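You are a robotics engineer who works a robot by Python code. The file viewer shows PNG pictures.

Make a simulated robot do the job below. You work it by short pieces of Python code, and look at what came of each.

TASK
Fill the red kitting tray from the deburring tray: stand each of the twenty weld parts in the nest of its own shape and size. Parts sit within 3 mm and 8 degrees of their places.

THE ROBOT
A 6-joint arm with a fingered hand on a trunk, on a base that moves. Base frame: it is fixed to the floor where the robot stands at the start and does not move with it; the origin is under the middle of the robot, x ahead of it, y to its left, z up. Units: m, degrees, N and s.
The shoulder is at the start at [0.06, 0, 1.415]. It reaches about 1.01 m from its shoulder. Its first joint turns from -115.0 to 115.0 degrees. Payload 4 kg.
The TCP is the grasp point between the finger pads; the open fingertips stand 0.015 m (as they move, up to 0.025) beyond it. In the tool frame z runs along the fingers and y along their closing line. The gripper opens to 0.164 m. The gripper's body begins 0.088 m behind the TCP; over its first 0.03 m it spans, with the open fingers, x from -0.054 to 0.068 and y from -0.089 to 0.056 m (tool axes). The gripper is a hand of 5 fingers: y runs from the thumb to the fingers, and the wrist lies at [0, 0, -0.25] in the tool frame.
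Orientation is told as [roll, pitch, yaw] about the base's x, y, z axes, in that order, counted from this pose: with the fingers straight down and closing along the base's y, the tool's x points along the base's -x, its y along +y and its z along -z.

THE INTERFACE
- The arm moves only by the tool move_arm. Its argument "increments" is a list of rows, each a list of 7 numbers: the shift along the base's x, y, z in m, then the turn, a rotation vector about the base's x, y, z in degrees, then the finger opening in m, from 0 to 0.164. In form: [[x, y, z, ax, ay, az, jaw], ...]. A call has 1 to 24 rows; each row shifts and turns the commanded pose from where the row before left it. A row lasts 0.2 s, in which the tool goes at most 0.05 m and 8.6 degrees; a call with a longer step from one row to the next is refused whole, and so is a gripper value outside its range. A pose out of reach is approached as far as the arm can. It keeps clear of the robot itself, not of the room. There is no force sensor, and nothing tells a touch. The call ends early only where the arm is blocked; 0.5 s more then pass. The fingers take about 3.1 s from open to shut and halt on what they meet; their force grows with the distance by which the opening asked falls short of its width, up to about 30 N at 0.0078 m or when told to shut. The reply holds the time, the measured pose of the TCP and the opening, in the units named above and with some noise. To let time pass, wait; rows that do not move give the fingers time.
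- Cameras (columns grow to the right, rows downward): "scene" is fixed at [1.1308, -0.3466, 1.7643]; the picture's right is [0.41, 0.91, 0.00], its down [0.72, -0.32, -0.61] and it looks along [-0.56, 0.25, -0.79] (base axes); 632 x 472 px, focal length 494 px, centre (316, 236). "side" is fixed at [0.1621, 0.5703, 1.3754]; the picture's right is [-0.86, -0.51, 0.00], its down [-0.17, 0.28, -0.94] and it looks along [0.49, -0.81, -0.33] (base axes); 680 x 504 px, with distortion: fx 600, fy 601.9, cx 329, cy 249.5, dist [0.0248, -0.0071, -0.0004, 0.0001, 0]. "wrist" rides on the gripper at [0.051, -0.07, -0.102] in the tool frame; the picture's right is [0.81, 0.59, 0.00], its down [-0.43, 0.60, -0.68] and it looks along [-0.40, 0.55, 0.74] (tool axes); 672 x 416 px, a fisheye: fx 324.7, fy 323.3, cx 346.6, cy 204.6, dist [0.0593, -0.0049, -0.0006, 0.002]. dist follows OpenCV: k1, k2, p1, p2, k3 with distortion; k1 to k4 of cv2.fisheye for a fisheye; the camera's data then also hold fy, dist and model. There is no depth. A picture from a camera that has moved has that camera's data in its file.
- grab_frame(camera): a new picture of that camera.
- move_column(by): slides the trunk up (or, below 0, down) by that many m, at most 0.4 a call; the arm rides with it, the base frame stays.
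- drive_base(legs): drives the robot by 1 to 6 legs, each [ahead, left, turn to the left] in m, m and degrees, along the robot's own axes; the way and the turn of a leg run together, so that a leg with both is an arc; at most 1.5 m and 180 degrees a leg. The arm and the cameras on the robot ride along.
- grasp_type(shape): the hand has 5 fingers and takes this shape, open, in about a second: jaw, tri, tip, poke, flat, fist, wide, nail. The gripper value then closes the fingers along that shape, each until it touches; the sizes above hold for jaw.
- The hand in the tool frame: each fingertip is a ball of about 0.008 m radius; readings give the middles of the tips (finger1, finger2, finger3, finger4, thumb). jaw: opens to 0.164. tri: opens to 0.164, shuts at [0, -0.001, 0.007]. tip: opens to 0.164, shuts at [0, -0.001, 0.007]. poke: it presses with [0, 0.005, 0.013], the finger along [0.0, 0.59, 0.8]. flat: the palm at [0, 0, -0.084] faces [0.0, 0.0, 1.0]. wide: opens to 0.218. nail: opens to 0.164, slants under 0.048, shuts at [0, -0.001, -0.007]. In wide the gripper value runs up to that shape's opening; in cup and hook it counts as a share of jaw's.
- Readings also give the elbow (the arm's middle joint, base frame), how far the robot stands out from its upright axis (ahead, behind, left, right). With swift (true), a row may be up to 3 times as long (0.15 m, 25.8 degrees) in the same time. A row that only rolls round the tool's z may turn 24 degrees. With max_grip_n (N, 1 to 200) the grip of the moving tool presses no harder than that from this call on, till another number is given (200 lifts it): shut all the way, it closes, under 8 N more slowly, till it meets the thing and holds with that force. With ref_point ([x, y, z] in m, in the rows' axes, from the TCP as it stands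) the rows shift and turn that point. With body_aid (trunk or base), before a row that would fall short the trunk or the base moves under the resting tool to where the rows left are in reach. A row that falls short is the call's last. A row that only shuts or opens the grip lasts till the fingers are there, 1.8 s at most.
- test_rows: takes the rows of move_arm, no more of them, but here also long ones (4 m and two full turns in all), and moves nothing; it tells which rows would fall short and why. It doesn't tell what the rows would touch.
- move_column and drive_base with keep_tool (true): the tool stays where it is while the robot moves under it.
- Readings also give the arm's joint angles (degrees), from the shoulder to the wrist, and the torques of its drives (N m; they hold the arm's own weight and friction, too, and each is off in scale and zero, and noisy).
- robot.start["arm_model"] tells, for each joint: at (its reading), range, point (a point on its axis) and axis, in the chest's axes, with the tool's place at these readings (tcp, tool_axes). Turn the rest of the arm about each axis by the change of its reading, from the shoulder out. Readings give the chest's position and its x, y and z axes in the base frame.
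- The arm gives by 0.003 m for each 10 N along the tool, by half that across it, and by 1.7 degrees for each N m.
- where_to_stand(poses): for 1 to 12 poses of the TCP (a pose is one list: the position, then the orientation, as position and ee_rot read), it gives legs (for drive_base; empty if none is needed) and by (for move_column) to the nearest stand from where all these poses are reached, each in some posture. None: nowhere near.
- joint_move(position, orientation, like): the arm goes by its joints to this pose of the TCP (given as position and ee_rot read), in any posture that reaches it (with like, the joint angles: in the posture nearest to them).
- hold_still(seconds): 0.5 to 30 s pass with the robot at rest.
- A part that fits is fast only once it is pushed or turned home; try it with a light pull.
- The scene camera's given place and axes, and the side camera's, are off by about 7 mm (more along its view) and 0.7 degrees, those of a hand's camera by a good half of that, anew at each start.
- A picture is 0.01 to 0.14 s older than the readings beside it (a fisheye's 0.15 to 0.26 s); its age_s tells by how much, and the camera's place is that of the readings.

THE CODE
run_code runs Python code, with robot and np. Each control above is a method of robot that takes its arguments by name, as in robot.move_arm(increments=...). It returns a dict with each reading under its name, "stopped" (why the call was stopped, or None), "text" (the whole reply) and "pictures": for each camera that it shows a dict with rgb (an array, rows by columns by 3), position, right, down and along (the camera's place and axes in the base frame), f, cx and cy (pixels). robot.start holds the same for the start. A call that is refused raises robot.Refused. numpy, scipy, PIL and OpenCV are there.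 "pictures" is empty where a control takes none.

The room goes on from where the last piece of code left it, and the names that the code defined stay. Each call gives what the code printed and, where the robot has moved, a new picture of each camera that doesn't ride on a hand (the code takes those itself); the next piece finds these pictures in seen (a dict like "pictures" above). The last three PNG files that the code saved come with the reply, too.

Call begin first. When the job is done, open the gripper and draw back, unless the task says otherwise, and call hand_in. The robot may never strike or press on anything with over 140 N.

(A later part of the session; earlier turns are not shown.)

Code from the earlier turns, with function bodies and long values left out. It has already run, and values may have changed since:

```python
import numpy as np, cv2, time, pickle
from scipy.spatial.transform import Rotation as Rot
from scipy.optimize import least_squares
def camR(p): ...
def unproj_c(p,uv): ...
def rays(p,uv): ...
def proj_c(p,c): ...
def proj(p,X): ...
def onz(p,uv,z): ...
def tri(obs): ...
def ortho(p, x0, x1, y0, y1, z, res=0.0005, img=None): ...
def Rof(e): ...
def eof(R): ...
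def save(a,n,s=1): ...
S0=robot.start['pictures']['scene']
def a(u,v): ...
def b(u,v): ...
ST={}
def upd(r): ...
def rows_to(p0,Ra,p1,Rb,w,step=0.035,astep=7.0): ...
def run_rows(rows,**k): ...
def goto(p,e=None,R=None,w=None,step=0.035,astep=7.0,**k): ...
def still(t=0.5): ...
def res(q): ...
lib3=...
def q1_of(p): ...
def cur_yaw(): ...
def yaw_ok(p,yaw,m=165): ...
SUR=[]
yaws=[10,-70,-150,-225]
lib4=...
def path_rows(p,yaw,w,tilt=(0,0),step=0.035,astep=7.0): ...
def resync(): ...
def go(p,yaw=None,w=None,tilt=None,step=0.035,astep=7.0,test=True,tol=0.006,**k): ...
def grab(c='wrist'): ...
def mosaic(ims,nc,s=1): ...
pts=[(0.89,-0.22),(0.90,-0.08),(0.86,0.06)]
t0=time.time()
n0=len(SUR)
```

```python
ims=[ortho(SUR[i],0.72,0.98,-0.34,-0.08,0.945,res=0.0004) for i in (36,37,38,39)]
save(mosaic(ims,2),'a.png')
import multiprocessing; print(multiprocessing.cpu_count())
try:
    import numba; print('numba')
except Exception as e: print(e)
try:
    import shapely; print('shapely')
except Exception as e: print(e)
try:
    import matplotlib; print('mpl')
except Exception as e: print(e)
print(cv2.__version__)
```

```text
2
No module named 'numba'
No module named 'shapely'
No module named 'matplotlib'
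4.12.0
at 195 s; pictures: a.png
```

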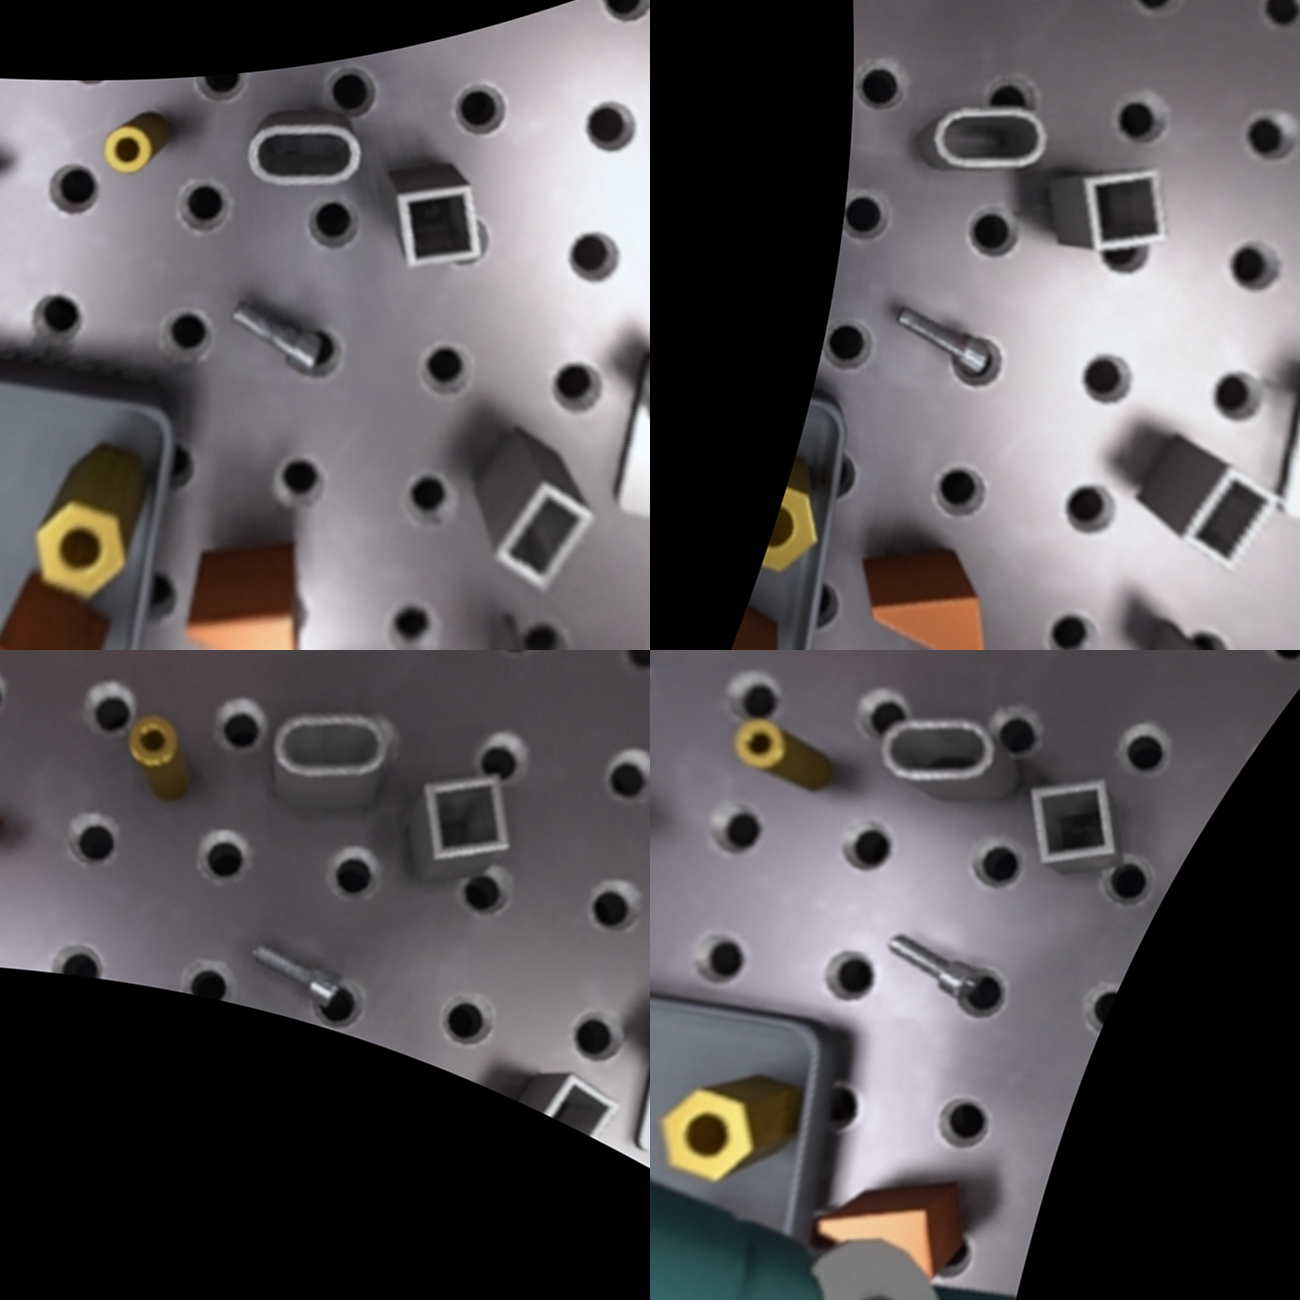

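```python
lib5=r'''
from scipy import ndimage as ndi
def gray(p):
    if 'g' not in p: p['g']=p['rgb'].astype(np.float32).mean(2)
    return p['g']
def samp(img,uv):
    sh=uv.shape[:-1]; u=uv.reshape(-1,2)
    return ndi.map_coordinates(img,[u[:,1],u[:,0]],order=1,mode='constant',cval=np.nan).reshape(sh)
def fingermask(p):
    a=p['rgb'].astype(int); m=((a[...,1]-a[...,0])>22)&((a[...,2]-a[...,0])>22)&(abs(a[...,1]-a[...,2])<18)
    return m
_res=0.0004; _n=61
_yy,_xx=np.mgrid[-25:26,-25:26]*_res; _rr=np.hypot(_xx,_yy)
_K=((_rr<0.0055)/np.sum(_rr<0.0055)-((_rr>0.0074)&(_rr<0.0095))/np.sum((_rr>0.0074)&(_rr<0.0095))).astype(np.float32)
def find_hole(p,X,search=0.007):
    g=gray(p); n=int(search/_res)+25
    a=np.arange(-n,n+1)*_res
    P=np.stack(np.meshgrid(X[0]+a,X[1]+a,indexing='ij')+(np.full((len(a),len(a)),X[2]),),-1) if isinstance(np.meshgrid(a,a),tuple) else None
    uv=proj(p,P.reshape(-1,3)).reshape(len(a),len(a),2).astype(np.float32)
    pat=cv2.remap(g,uv[...,0],uv[...,1],cv2.INTER_LINEAR,borderMode=cv2.BORDER_REPLICATE)
    sc=cv2.matchTemplate(np.log(pat+10),_K,cv2.TM_CCORR)
    i,j=np.unravel_index(np.argmin(sc),sc.shape)
    if sc[i,j]>-0.45 or min(i,j)==0 or max(i,j)==sc.shape[0]-1: return None
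    c=np.array([X[0]+a[i+25],X[1]+a[j+25]])
    th=np.arange(36)*np.pi/18; D=np.stack([np.cos(th),np.sin(th)],1); rs=np.arange(0.0035,0.0092,0.0002)
    for it in range(2):
        Q=c+D[:,None,:]*rs[None,:,None]
        v=samp(g,proj(p,np.c_[Q.reshape(-1,2),np.full(Q.size//2,X[2])])).reshape(36,-1)
        if np.isnan(v).any(): return None
        d=ndi.gaussian_filter1d(np.log(v+40),2.0,axis=1,order=1,mode='nearest')
        k=np.clip(d.argmax(1),1,len(rs)-2); ii=np.arange(36)
        den=d[ii,k-1]-2*d[ii,k]+d[ii,k+1]; off=np.clip(0.5*(d[ii,k-1]-d[ii,k+1])/np.where(abs(den)<1e-9,-1e-9,den),-1,1)
        r=rs[k]+off*0.0002; A=np.c_[D,np.ones(36)]; w=np.ones(36)
        for _ in range(5):
            s=np.linalg.lstsq(A*w[:,None],r*w,rcond=None)[0]; e=r-A@s; w=1/np.sqrt(1+(e/0.0003)**2)
        c=c+s[:2]
    if not(0.0054<s[2]<0.0073) or np.mean(abs(e)<0.0005)<0.83: return None
    if np.median(v[:,:4])>0.55*np.median(v[:,-8:]): return None
    return proj(p,[c[0],c[1],X[2]])[0],c,s[2],np.sqrt(np.mean(np.minimum(e**2,0.0006**2)))
def gridpts(G,ij):
    ij=np.atleast_2d(ij); c,s=np.cos(G[2]),np.sin(G[2])
    return np.c_[G[0]+G[3]*(c*ij[:,0]-s*ij[:,1]),G[1]+G[3]*(s*ij[:,0]+c*ij[:,1]),np.full(len(ij),G[4])]
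IJ=np.array([(i,j) for i in range(-9,12) for j in range(-14,14)])
def holes_in(p,G,maxang=48,search=0.007):
    X=gridpts(G,IJ); d=X-p['position']; ang=np.degrees(np.arccos(-d[:,2]/np.linalg.norm(d,axis=1)))
    uv=proj(p,X); H,W=p['rgb'].shape[:2]
    ok=(ang<maxang)&(uv[:,0]>8)&(uv[:,0]<W-8)&(uv[:,1]>5)&(uv[:,1]<H-8)&((d@camR(p)[:,2])>0)
    out=[]
    for k in np.where(ok)[0]:
        h=find_hole(p,X[k],search)
        if h is not None: out.append((IJ[k],)+h)
    return out
'''
open('lib5.py','w').write(lib5); exec(lib5)
def o2w(u,v,z=0.942):
    P=np.array([1.05-v*0.0006,0.25-u*0.0006,0.957]); return onz(S0,proj(S0,P),z)[0]
A=o2w(871,359);B=o2w(321,38);C=o2w(1380,1014);D=o2w(736,91);E=o2w(1370,424)
print(A,B,C,D,E, np.linalg.norm(B-D)/5, np.degrees(np.arctan2(*(B-D)[:2][::-1]))-90)
G=np.array([A[0],A[1],np.radians(-7.6),0.0511,0.942])
hs=holes_in(S0,G,60,0.012); print(len(hs))
ij=np.array([h[0] for h in hs]); c=np.array([h[2] for h in hs])
s=least_squares(lambda q:(gridpts(np.r_[q,0.942],ij)[:,:2]-c).ravel(),G[:4],loss='soft_l1',f_scale=0.001); G[:4]=s.x; print(G,np.degrees(G[2]),s.fun.std(),np.mean([h[3] for h in hs]))
t0=time.time()
HS=[holes_in(W,G,48,0.009) for W in SUR]; print([len(h) for h in HS],time.time()-t0)
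for k in (20,28,32,36,37,38,39,44):
    e=np.array([h[2]-gridpts(G,h[0])[0,:2] for h in HS[k]]); print(k,len(e),e.mean(0)*1000,e.std(0)*1000,np.mean([h[3] for h in HS[k]]))
```

```text
[ 0.8291 -0.2712  0.942 ] [1.0253 0.0649 0.942 ] [ 0.4288 -0.5823  0.942 ] [ 0.9929 -0.1887  0.942 ] [ 0.7894 -0.5762  0.942 ] 0.05113729984794711 -7.277895326625838
34
[ 0.8282 -0.2721 -0.1266  0.0511  0.942 ] -7.251630420304971 0.0004943876932911519 0.006143017202395224
[0, 0, 0, 0, 0, 0, 0, 0, 0, 0, 0, 0, 0, 0, 0, 0, 0, 0, 4, 0, 0, 0, 3, 0, 0, 1, 1, 0, 3, 9, 3, 0, 0, 5, 2, 0, 0, 6, 13, 1, 2, 19, 13, 4, 3, 7, 7, 1] 5.634030342102051
code14:66: RuntimeWarning: Mean of empty slice.
  e=np.array([h[2]-gridpts(G,h[0])[0,:2] for h in HS[k]]); print(k,len(e),e.mean(0)*1000,e.std(0)*1000,np.mean([h[3] for h in HS[k]]))
numpy/_core/_methods.py:144: RuntimeWarning: invalid value encountered in scalar divide
  ret = ret.dtype.type(ret / rcount)
numpy/_core/_methods.py:222: RuntimeWarning: Degrees of freedom <= 0 for slice
  ret = _var(a, axis=axis, dtype=dtype, out=out, ddof=ddof,
numpy/_core/_methods.py:180: RuntimeWarning: invalid value encountered in divide
  arrmean = um.true_divide(arrmean, div, out=arrmean,
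numpy/_core/_methods.py:214: RuntimeWarning: invalid value encountered in scalar divide
  ret = ret.dtype.type(ret / rcount)
numpy/_core/fromnumeric.py:3860: RuntimeWarning: Mean of empty slice.
  return _methods._mean(a, axis=axis, dtype=dtype,
20 0 nan nan nan
28 3 [7.2962 7.7443] [1.261  0.0965] 0.0066665646528558465
32 0 nan nan nan
36 0 nan nan nan
37 6 [3.5066 7.2158] [1.5781 0.7162] 0.006238616513726341
38 13 [5.9164 4.0005] [1.4351 1.9487] 0.0063810916126747115
39 1 [9.2007 7.5358] [0. 0.] 0.006705721647806613
44 3 [4.2706 4.2433] [0.2827 1.1942] 0.006566427044642047
at 195 s; pictures: none, as the robot has not moved
```

```python
G[0]+=0.006; G[1]+=0.006
HS=[holes_in(W,G,48,0.014) for W in SUR]; print([len(h) for h in HS])
def fitHE(SUR,HS,G,mode):
    def poses(q):
        out=[]
        dR=Rot.from_rotvec(q[5:8]).as_matrix()
        for W in SUR:
            R=camR(W); out.append((W['position']+R@q[8:11],R@dR))
        return out
    def f(q):
        e=[]
        for W,h,(t,R) in zip(SUR,HS,poses(q)):
            if not h: continue
            X=gridpts(q[:5],np.array([a[0] for a in h])); uv=np.array([a[1] for a in h])
            e.append((proj_c(W,(X-t)@R)-uv).ravel())
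        e.append(q[8:11]/0.01)
        return np.concatenate(e)
    s=least_squares(f,np.r_[G,np.zeros(6)],loss='soft_l1',f_scale=1.0,x_scale='jac')
    return s,poses(s.x)
s,PO=fitHE(SUR,HS,G,0); print(s.x[:5],np.degrees(s.x[5:8]),s.x[8:]*1000,np.median(abs(s.fun)),s.fun.std())
```

```text
[5, 9, 4, 5, 1, 5, 7, 2, 0, 3, 0, 1, 3, 0, 4, 0, 9, 4, 6, 6, 3, 0, 5, 0, 1, 2, 1, 1, 6, 9, 8, 7, 14, 19, 11, 10, 15, 14, 19, 17, 15, 21, 13, 13, 7, 7, 8, 12]
[ 0.8353 -0.2614 -0.123   0.05    0.9594] [ 0.3123  0.1325 -0.2756] [ 3.9014  8.8621 -3.2206] 0.5325319983407439 1.7348492631215735
at 195 s; pictures: none, as the robot has not moved
```

```python
n0=len(SUR)
go([0.80,-0.05,1.12],0)
for (x,y,z,yw,tl) in [(0.78,-0.30,1.11,-20,(25,0)),(0.78,-0.30,1.11,-20,(-25,0)),(0.78,-0.30,1.11,-60,(0,25)),(0.78,-0.30,1.11,-60,(0,-25)),(0.80,-0.32,1.11,-130,(25,0)),(0.80,-0.32,1.11,-130,(-25,0)),(0.78,-0.32,1.11,-200,(0,-25)),(0.78,-0.32,1.11,-200,(0,20)),(0.80,-0.32,1.12,-200,(0,0)),(0.80,-0.32,1.12,-100,(0,0))]:
    try: go([x,y,z],yw,tilt=tl)
    except RuntimeError as e:
        print(x,y,yw,tl,str(e)[:200]); continue
    still(0.6); W=grab(); SUR.append(W); print(x,y,yw,(ST['p']-ST['cp'])*1000,ST['r']['ee_rot'])
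save(mosaic([w['rgb'] for w in SUR[n0:]],4,0.6),'a.png')
pickle.dump(SUR,open('sur.pkl','wb'))
```

```text
0.78 -0.3 -20 [-1.3 -1.4 -0.7] [24.8, 0.2, -19.5]
0.78 -0.3 -20 [0.3 1.7 1.4] [-25.1, 0.3, -20.1]
0.78 -0.3 -60 [-0.4  0.6 -0.1] [0.0, 25.4, -60.0]
0.78 -0.3 -60 [-0.8  0.6 -0.4] [-0.1, -24.5, -60.0]
0.8 -0.32 -130 [0.1 0.  0.9] [24.7, 0.3, -129.5]
0.8 -0.32 -130 (-25, 0) reach: would fall short: row 8 (row 8: joint 5 at its end (1 is at the shoulder); short by 0.001 m and 4.0 degrees; no clear posture reaches the last pose from here; it does with the base 0.1 m ahead 
0.78 -0.32 -200 (0, -25) reach: would fall short: row 12 (row 12: joint 5 at its end (1 is at the shoulder); short by 0.001 m and 4.0 degrees; no clear posture reaches the last pose from here; it does with the base 0.1 m ahea
0.78 -0.32 -200 [-0.7  0.1 -0.4] [0.1, 20.0, 159.9]
0.8 -0.32 -200 [-1.3 -0.3  0.9] [-0.1, 0.3, 159.8]
0.8 -0.32 -100 [1.7 1.5 1.4] [-0.3, 0.4, -99.9]
at 220 s; pictures: scene, side, a.png
```

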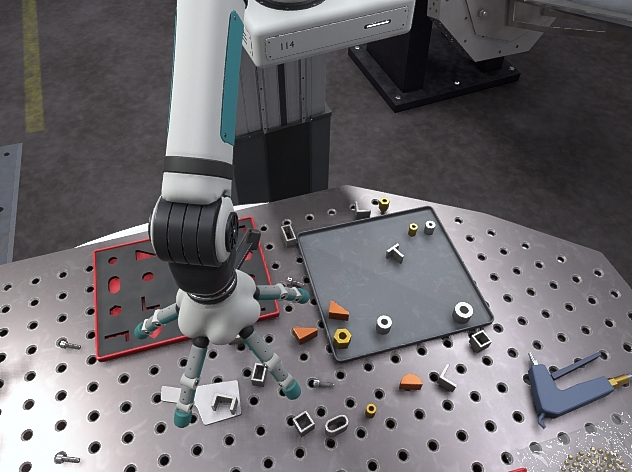

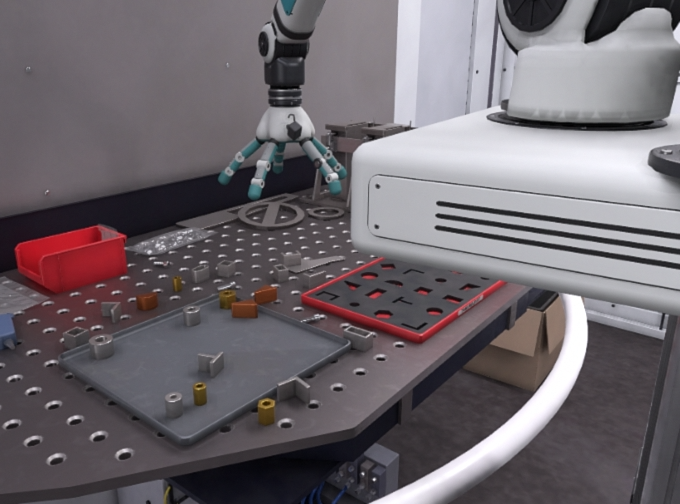

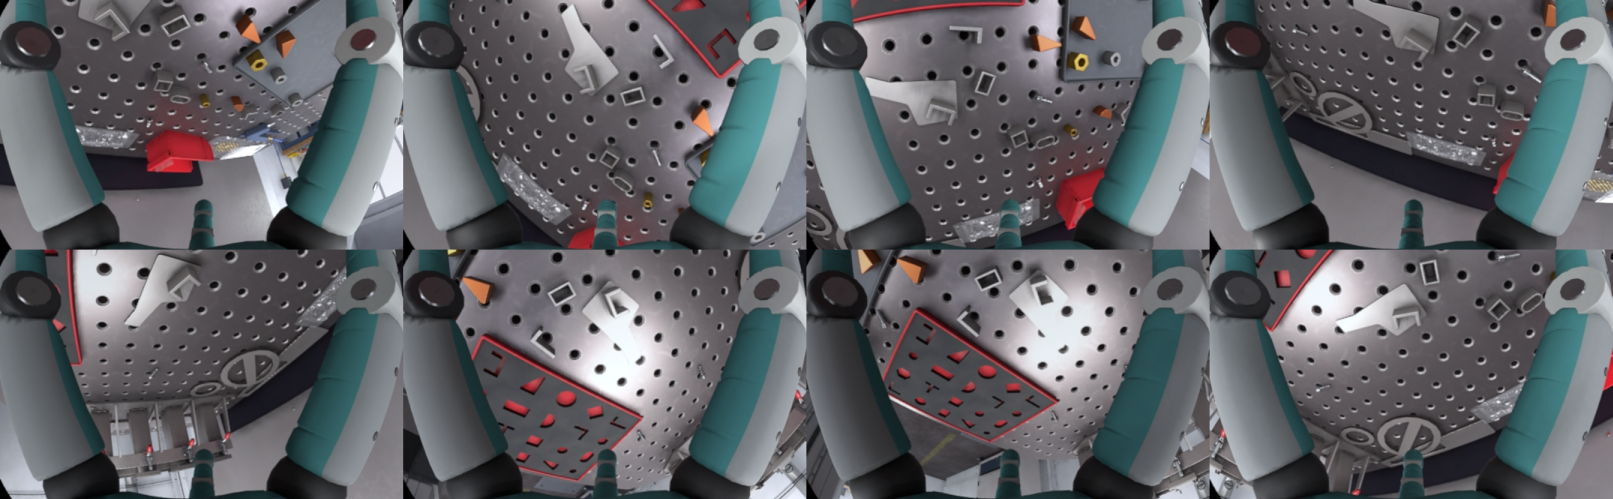

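```python
def withpose(W,t,R):
    V=dict(W); V['position']=np.array(t); V['right'],V['down'],V['along']=R.T; return V
def corr(W,he):
    R=camR(W); return withpose(W,W['position']+R@he[3:],R@Rot.from_rotvec(he[:3]).as_matrix())
G=s.x[:5].copy(); he=s.x[5:].copy()
for it in range(2):
    HS=[holes_in(corr(W,he),G,50,0.008 if it==0 else 0.005) for W in SUR]; print([len(h) for h in HS])
    s,PO=fitHE(SUR,HS,G,0); print(s.x[:5],np.degrees(s.x[5:8]),s.x[8:]*1000,np.median(abs(s.fun)),s.fun.std())
    G=s.x[:5].copy(); he=s.x[5:].copy()
def pnp(W,h,G):
    X=gridpts(G,np.array([a[0] for a in h])); uv=np.array([a[1] for a in h]); t=W['position']; R=camR(W)
    f=lambda q:(proj_c(W,(X-t-q[3:])@(Rot.from_rotvec(q[:3]).as_matrix()@R))-uv).ravel()
    s=least_squares(f,np.zeros(6),loss='soft_l1',f_scale=0.3,x_scale='jac')
    return withpose(W,t+s.x[3:],Rot.from_rotvec(s.x[:3]).as_matrix()@R),s
for k,(W,h) in enumerate(zip(SUR,HS)):
    if len(h)>=12:
        V,ss=pnp(corr(W,he),h,G); print(k,len(h),np.round(np.degrees(ss.x[:3]),2),np.round(ss.x[3:]*1000,1),round(np.median(abs(ss.fun))*1.48,2), round(np.mean([a[3] for a in h])*1000,2))
```

```text
[7, 10, 4, 5, 2, 6, 7, 8, 1, 3, 1, 2, 3, 0, 4, 0, 8, 5, 6, 6, 2, 1, 4, 0, 1, 2, 0, 1, 6, 12, 10, 8, 16, 19, 10, 11, 15, 15, 20, 18, 16, 21, 14, 12, 7, 8, 8, 15, 12, 32, 21, 14, 11, 17, 18, 25]
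[ 0.8354 -0.2614 -0.1226  0.05    0.9484] [ 0.1655  0.3408 -0.221 ] [3.0119 0.9088 4.7725] 0.522392152860732 0.8097432731907801
[7, 10, 4, 5, 2, 5, 8, 8, 1, 3, 2, 2, 3, 0, 4, 0, 8, 5, 6, 6, 2, 1, 4, 0, 1, 2, 0, 1, 6, 11, 10, 8, 16, 20, 9, 11, 15, 15, 20, 19, 15, 21, 14, 12, 7, 8, 8, 15, 12, 33, 25, 14, 11, 17, 18, 24]
[ 0.8354 -0.2614 -0.1226  0.05    0.9483] [ 0.1702  0.3392 -0.2219] [3.0161 0.9111 4.8031] 0.5161243900511181 0.8172568059319354
32 16 [-0.26 -0.11 -0.06] [-0.9  0.2 -1. ] 0.06 6.11
33 20 [-0.22  0.06 -0.08] [ 0.6  0.1 -0.5] 0.1 6.08
36 15 [ 0.25 -0.01 -0.05] [-1.  -1.4 -0. ] 0.07 6.09
37 15 [-0.    0.2   0.01] [ 0.5 -0.4 -0.4] 0.07 6.06
38 20 [-0.18  0.03 -0.12] [ 0.3  0.5 -0.8] 0.09 6.05
39 19 [-0.09 -0.14  0.01] [-0.1  0.4 -0.3] 0.06 6.06
40 15 [-0.06 -0.12 -0.1 ] [-0.9 -0.1 -0.2] 0.06 6.1
41 21 [-0.15 -0.1   0.03] [-1.2  1.5  0. ] 0.13 6.06
42 14 [-0.05  0.24 -0.12] [ 1.3 -0.2 -1.5] 0.06 6.12
43 12 [ 0.4   0.13 -0.06] [ 0.2 -0.8 -1.3] 0.06 6.2
47 15 [-0.05 -0.16 -0.04] [-0.4 -0.6  0.8] 0.08 6.0
48 12 [-0.13 -0.04 -0.23] [-0.5  1.6 -0.2] 0.08 5.92
49 33 [-0.21 -0.14 -0.07] [-0.3  1.6 -0.4] 0.09 5.7
50 25 [-0.12 -0.04 -0.05] [-0.3  1.1 -0.6] 0.1 5.85
51 14 [-0.12 -0.16 -0.  ] [-0.1  0.6 -1.1] 0.08 5.85
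53 17 [0.17 0.21 0.01] [ 0.6 -2.   0.3] 0.06 5.91
54 18 [ 0.11  0.08 -0.18] [ 0.  -1.7  0.3] 0.07 5.89
55 24 [-0.18  0.05  0.07] [ 0.4  1.9 -0.3] 0.12 5.81
at 220 s; pictures: none, as the robot has not moved
```

```python
AM=robot.start['arm_model']
def fk(r):
    T=np.eye(4)
    for q,q0,pt,ax in zip(r['joint angles'],AM['at'],AM['point'],AM['axis']):
        if np.linalg.norm(ax)<.5: continue
        Rj=Rot.from_rotvec(np.array(ax)/np.linalg.norm(ax)*np.radians(q-q0)).as_matrix(); M=np.eye(4); M[:3,:3]=Rj; M[:3,3]=np.array(pt)-Rj@pt; T=T@M
    p=T[:3,:3]@AM['tcp']+T[:3,3]; R=T[:3,:3]@np.array(AM['tool_axes']).T
    C=np.array(r['chest axes']).T; u,_,vt=np.linalg.svd(C@R)
    return C@p,u@vt
good=[k for k,h in enumerate(HS) if len(h)>=10]
PN={k:pnp(corr(SUR[k],he),HS[k],G)[0] for k in good}
Xn=np.mean([W['tR'].T@(W['position']-W['tp']) for W in SUR],0); Rn=Rot.from_matrix([W['tR'].T@camR(W) for W in SUR]).mean().as_matrix()
print(Xn,Rn)
def src(W,m):
    if m=='cam': R=camR(W)@Rn.T; return W['position']-R@Xn,R
    if m=='tcp': return W['tp'],W['tR']
    if m=='cmd': return W['cp'],Rof(W['ce'])
    if m=='fk': p,R=fk(W['r']); return p+np.array([0.2045,0,1.4143]),R
    if m=='avg':
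        a,b=src(W,'cam'),src(W,'tcp'); return (a[0]+b[0])/2,Rot.from_matrix([a[1],b[1]]).mean().as_matrix()
def fitX(m,ks):
    def f(q):
        X=Xn+q[:3]; RX=Rn@Rot.from_rotvec(q[3:6]).as_matrix(); Rw=Rot.from_rotvec(q[9:12]).as_matrix(); c0=np.array([0.8,-0.2,0.95]); e=[]
        for k in ks:
            p,R=src(SUR[k],m); V=PN[k]; Rt=Rw@camR(V)@RX.T; pt=Rw@(V['position']-c0)+c0+q[6:9]-Rt@X
            e.append(np.r_[(pt-p)*1000,Rot.from_matrix(Rt@R.T).as_rotvec(degrees=True)*5])
        return np.array(e).ravel()
    s=least_squares(f,np.zeros(12),x_scale='jac'); return s
ks=[k for k in good if k>=16]
for m in ['cam','tcp','avg','cmd','fk']:
    s=fitX(m,ks); e=s.fun.reshape(-1,6); print(m,np.round(s.x[:3]*1000,2),np.round(np.degrees(s.x[3:6]),2),np.round(s.x[6:9]*1000,2),np.round(np.degrees(s.x[9:]),2),'| sd',np.round(e[:,:3].std(0),2),np.round(e[:,3:].std(0)/5,3))
```

```text
[ 0.0513 -0.0699 -0.1019] [[ 0.809  -0.4323 -0.3984]
 [ 0.5879  0.5952  0.5478]
 [ 0.0003 -0.6774  0.7357]]
cam [0.87 5.66 3.24] [ 0.16  0.16 -0.31] [ 0.24  0.05 -0.01] [-0.02 -0.    0.01] | sd [0.45 0.65 0.56] [0.076 0.073 0.065]
tcp [0.79 5.28 4.63] [ 0.17  0.12 -0.28] [-0.96  0.02 -1.62] [-0.01  0.01 -0.05] | sd [0.63 0.53 0.77] [0.077 0.075 0.057]
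avg [0.83 5.47 3.94] [ 0.16  0.14 -0.29] [-0.36  0.04 -0.81] [-0.02  0.   -0.02] | sd [0.37 0.35 0.47] [0.066 0.063 0.05 ]
cmd [0.68 5.2  2.35] [ 0.39  0.17 -0.03] [-0.36  0.19 -0.29] [ 0.   -0.12 -0.2 ] | sd [0.59 0.76 0.53] [0.126 0.104 0.153]
fk [0.79 5.17 2.46] [ 0.18  0.14 -0.27] [-1.53 -0.1   1.18] [-0.01 -0.01 -0.03] | sd [0.61 0.78 0.41] [0.069 0.081 0.056]
at 220 s; pictures: none, as the robot has not moved
```

```python
s=fitX('avg',ks); HX=Xn+s.x[:3]; HR=Rn@Rot.from_rotvec(s.x[3:6]).as_matrix()
G[:2]+=s.x[6:8]; G[4]+=s.x[8]; print(HX,G)
lib6=r'''
def tool_prior(W):
    R=camR(W)@Rn.T; a=(W['position0'] if 'position0' in W else W['position'])
    if 'R0' in W: R=W['R0']@Rn.T
    p=a-R@Xn
    return (p+W['tp'])/2,Rot.from_matrix([R,W['tR']]).mean().as_matrix()
def setpose(W,t,R):
    if 'position0' not in W: W['position0']=np.array(W['position']); W['R0']=camR(W)
    W['position']=np.array(t); W['right'],W['down'],W['along']=R.T.copy()
    W['TR']=R@HR.T; W['TP']=t-W['TR']@HX
def withpose(W,t,R):
    V=dict(W); V['position']=np.array(t); V['right'],V['down'],V['along']=R.T; return V
def prior_pose(W):
    p,R=tool_prior(W); setpose(W,p+R@HX,R@HR); W['pp']=(p,R)
def solve_pose(W,extra=None,sp=0.0005,sr=0.09):
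    p,R=W['pp']; h=W.get('holes',[])
    if h: X=gridpts(G,np.array([a[0] for a in h])); uv=np.array([a[1] for a in h])
    def pose(q):
        Rt=Rot.from_rotvec(q[:3]*1e-3).as_matrix()@R; return p+q[3:]*1e-3+Rt@HX,Rt@HR
    def f(q):
        t,Rc=pose(q); e=[q[:3]*1e-3/np.radians(sr),q[3:]*1e-3/sp]
        if h: e.append((proj_c(W,(X-t)@Rc)-uv).ravel()/0.13)
        if extra is not None: e.append(extra(t,Rc))
        return np.concatenate(e)
    s=least_squares(f,np.zeros(6),loss='soft_l1',f_scale=1.5)
    setpose(W,*pose(s.x)); W['dq']=s.x; return s
def locate_holes(W):
    prior_pose(W); W['holes']=holes_in(W,G,50,0.004); return solve_pose(W)
'''
open('lib6.py','w').write(lib6); exec(lib6)
for W in SUR: locate_holes(W)
print(np.array([np.r_[len(W['holes']),W['dq']] for W in SUR]).round(2)[::4])
ZT=G[4]+0.003
ims=[ortho(SUR[i],0.43,0.72,-0.55,-0.17,0.962,res=0.0005) for i in (0,2,4,9)]
save(mosaic(ims,2),'a.png')
```

```text
[ 0.0521 -0.0645 -0.098 ] [ 0.835  -0.2614 -0.1226  0.05    0.9475]
[[ 7.   -0.4  -0.62  1.47 -0.01  0.63  0.55]
 [ 2.   -0.11  0.04 -0.3  -0.34 -0.32 -0.09]
 [ 1.    0.25 -0.32  0.58  0.26  0.42  0.1 ]
 [ 3.   -0.34 -0.64  0.88  0.49 -0.35 -0.15]
 [ 8.    0.69 -0.54 -0.19  0.08 -0.38  0.51]
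 [ 2.    0.11 -0.19  0.27  0.08 -0.49 -0.13]
 [ 1.    0.46  0.13  0.36 -0.21  0.26  0.17]
 [ 6.   -0.24 -0.73  0.8  -0.54  0.01 -0.14]
 [16.   -1.85  0.78  1.4  -0.15 -0.05 -0.02]
 [15.    0.84  0.22  0.22 -0.79 -0.14  0.5 ]
 [16.   -0.02  1.42 -0.13 -0.29 -0.29 -0.14]
 [ 7.    0.57 -2.09  0.68 -0.35  1.2   0.37]
 [12.    0.01  0.07 -0.91  0.06 -0.09  0.18]
 [11.    0.86 -0.43 -0.22 -0.39  0.01 -0.07]]
at 220 s; pictures: a.png
```

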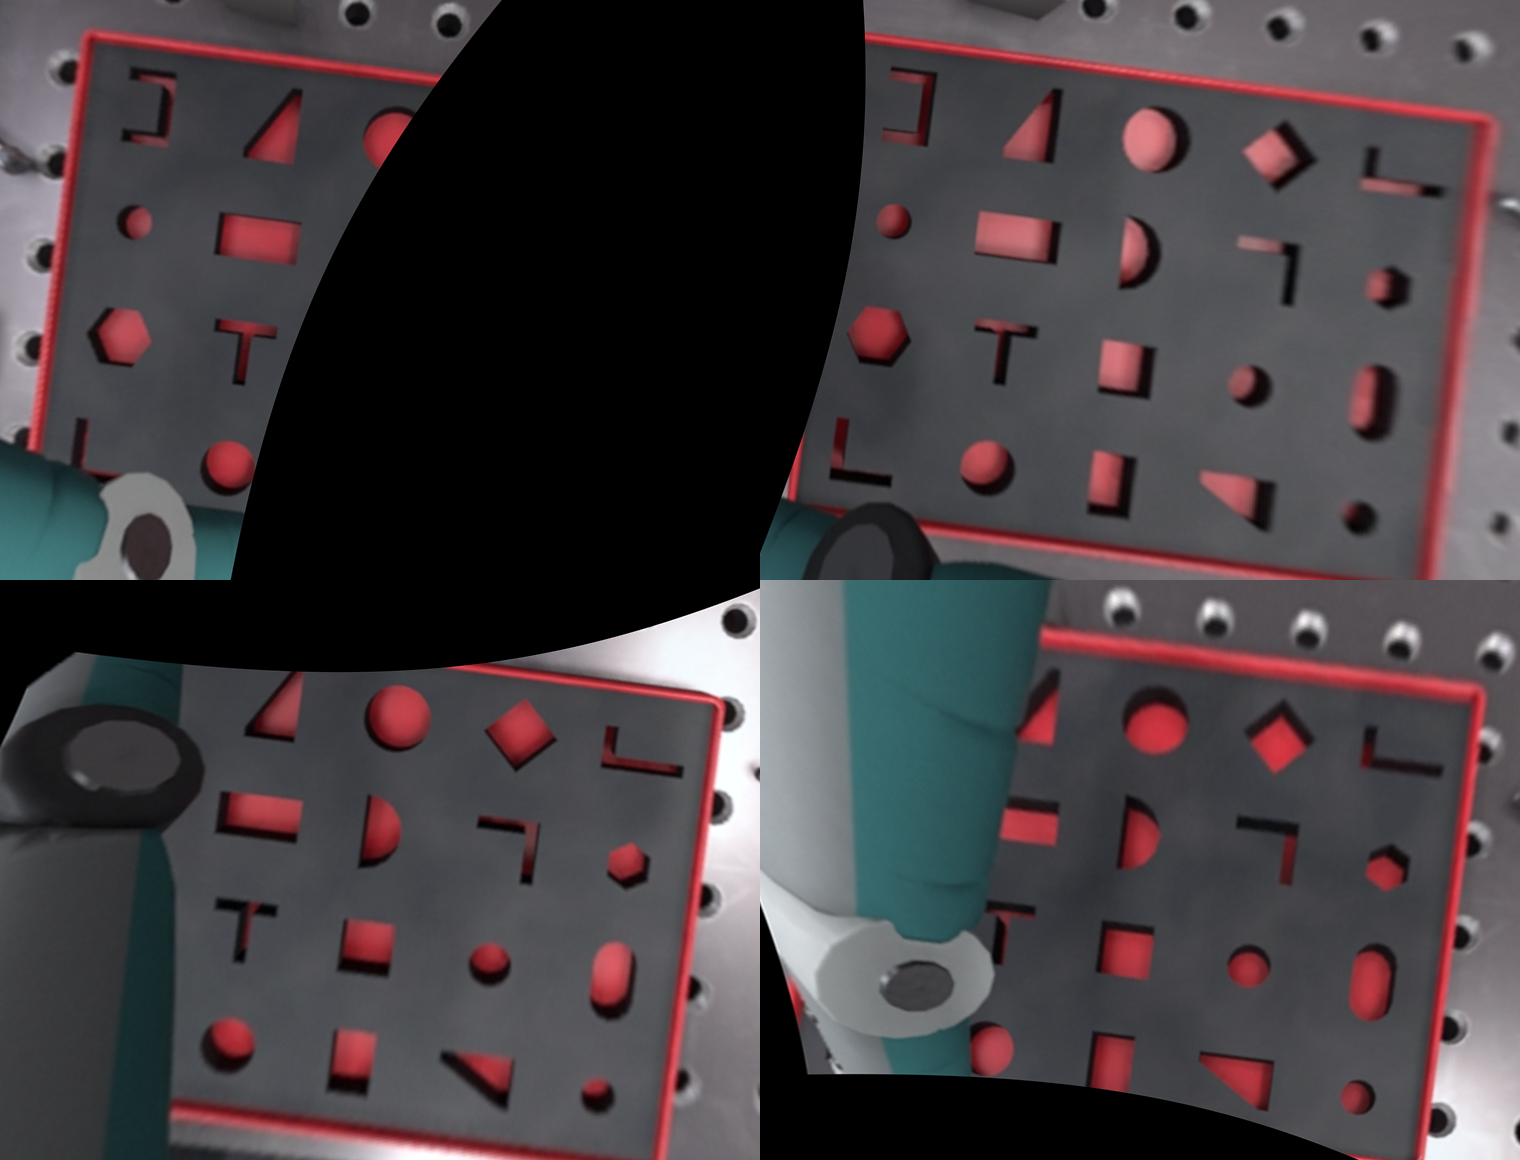

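```python
FM=np.zeros((416,672),np.uint8)
cv2.fillPoly(FM,[np.array([(0,0),(84,0),(84,32),(108,60),(108,100),(98,118),(135,215),(182,320),(205,380),(205,416),(0,416)])],1)
cv2.fillPoly(FM,[np.array([(672,0),(570,0),(570,40),(552,70),(552,110),(530,190),(490,275),(468,325),(440,380),(440,416),(672,416)])],1)
cv2.fillPoly(FM,[np.array([(318,325),(362,325),(366,416),(310,416)])],1); FM[398:]=1; FM[:3]=1
def ortho_stack(views,x0,x1,y0,y1,z,res,maxang=45,norm=False):
    xs=x1-(np.arange(int(round((x1-x0)/res)))+.5)*res; ys=y1-(np.arange(int(round((y1-y0)/res)))+.5)*res
    X,Y=np.meshgrid(xs,ys,indexing='ij'); P=np.stack([X.ravel(),Y.ravel(),np.full(X.size,z)],1); out=[]
    for W in views:
        d=P-W['position']; ang=np.degrees(np.arccos(-d[:,2]/np.linalg.norm(d,axis=1))).reshape(X.shape)
        if ang.min()>maxang: continue
        uv=proj(W,P).astype(np.float32); u=uv[:,0].reshape(X.shape); v=uv[:,1].reshape(X.shape)
        m=cv2.remap(W.get('mask',FM),u,v,cv2.INTER_NEAREST,borderValue=1)|(ang>maxang)
        if (m>0).all(): continue
        im=cv2.remap(W['rgb'],u,v,cv2.INTER_CUBIC).astype(np.float32); im[m>0]=np.nan; out.append(im)
    return np.array(out)
import warnings; warnings.filterwarnings('ignore')
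for z in np.arange(0.957,0.968,0.002):
    st=ortho_stack(SUR[:16],0.44,0.70,-0.52,-0.19,z,0.001)
    f=(st[...,1]>0.62*np.nanmedian(st[...,1],axis=(1,2))[:,None,None])&((st[...,0]-st[...,1])<20); f=np.where(np.isnan(st[...,0]),np.nan,f)
    print(round(z,3),np.nanmean(np.nanvar(f,axis=0)[30:-30,30:-30]))
st=ortho_stack(SUR[:16],0.41,0.71,-0.55,-0.17,0.962,0.00025)
save(np.nan_to_num(np.nanmedian(st,0)).clip(0,255).astype(np.uint8),'a.png')
```

```text
0.957 0.03191119477894127
0.959 0.018567918577908574
0.961 0.007064478568475502
0.963 0.012890990426105323
0.965 0.026344599588181496
0.967 0.04037950078071448
at 220 s; pictures: a.png
```

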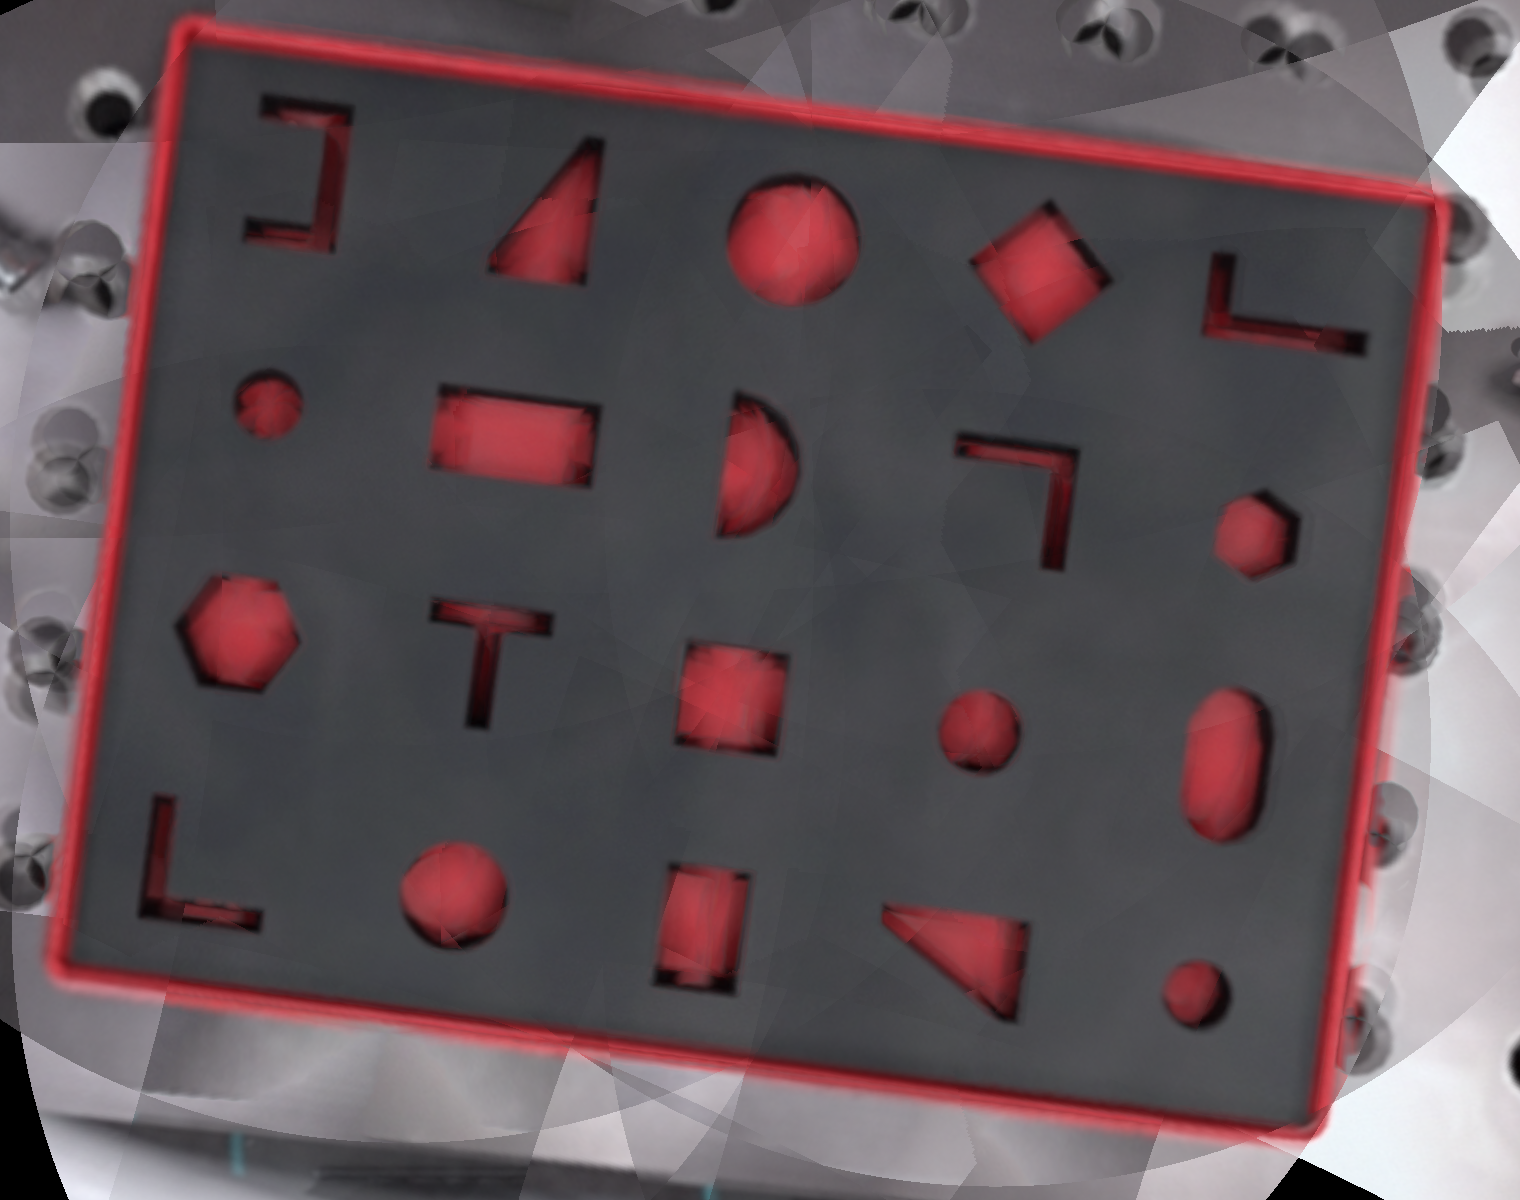

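```python
st=ortho_stack(SUR,0.69,0.97,-0.40,0.15,0.9765,0.00035,maxang=38)
m=np.nan_to_num(np.nanmedian(st,0)).clip(0,255).astype(np.uint8); save(m,'a.png')
st=ortho_stack(SUR,0.49,0.72,-0.2,0.2,0.9765,0.00035,maxang=38)
m=np.nan_to_num(np.nanmedian(st,0)).clip(0,255).astype(np.uint8); save(m,'b.png')
```

```text
at 220 s; pictures: a.png, b.png
```

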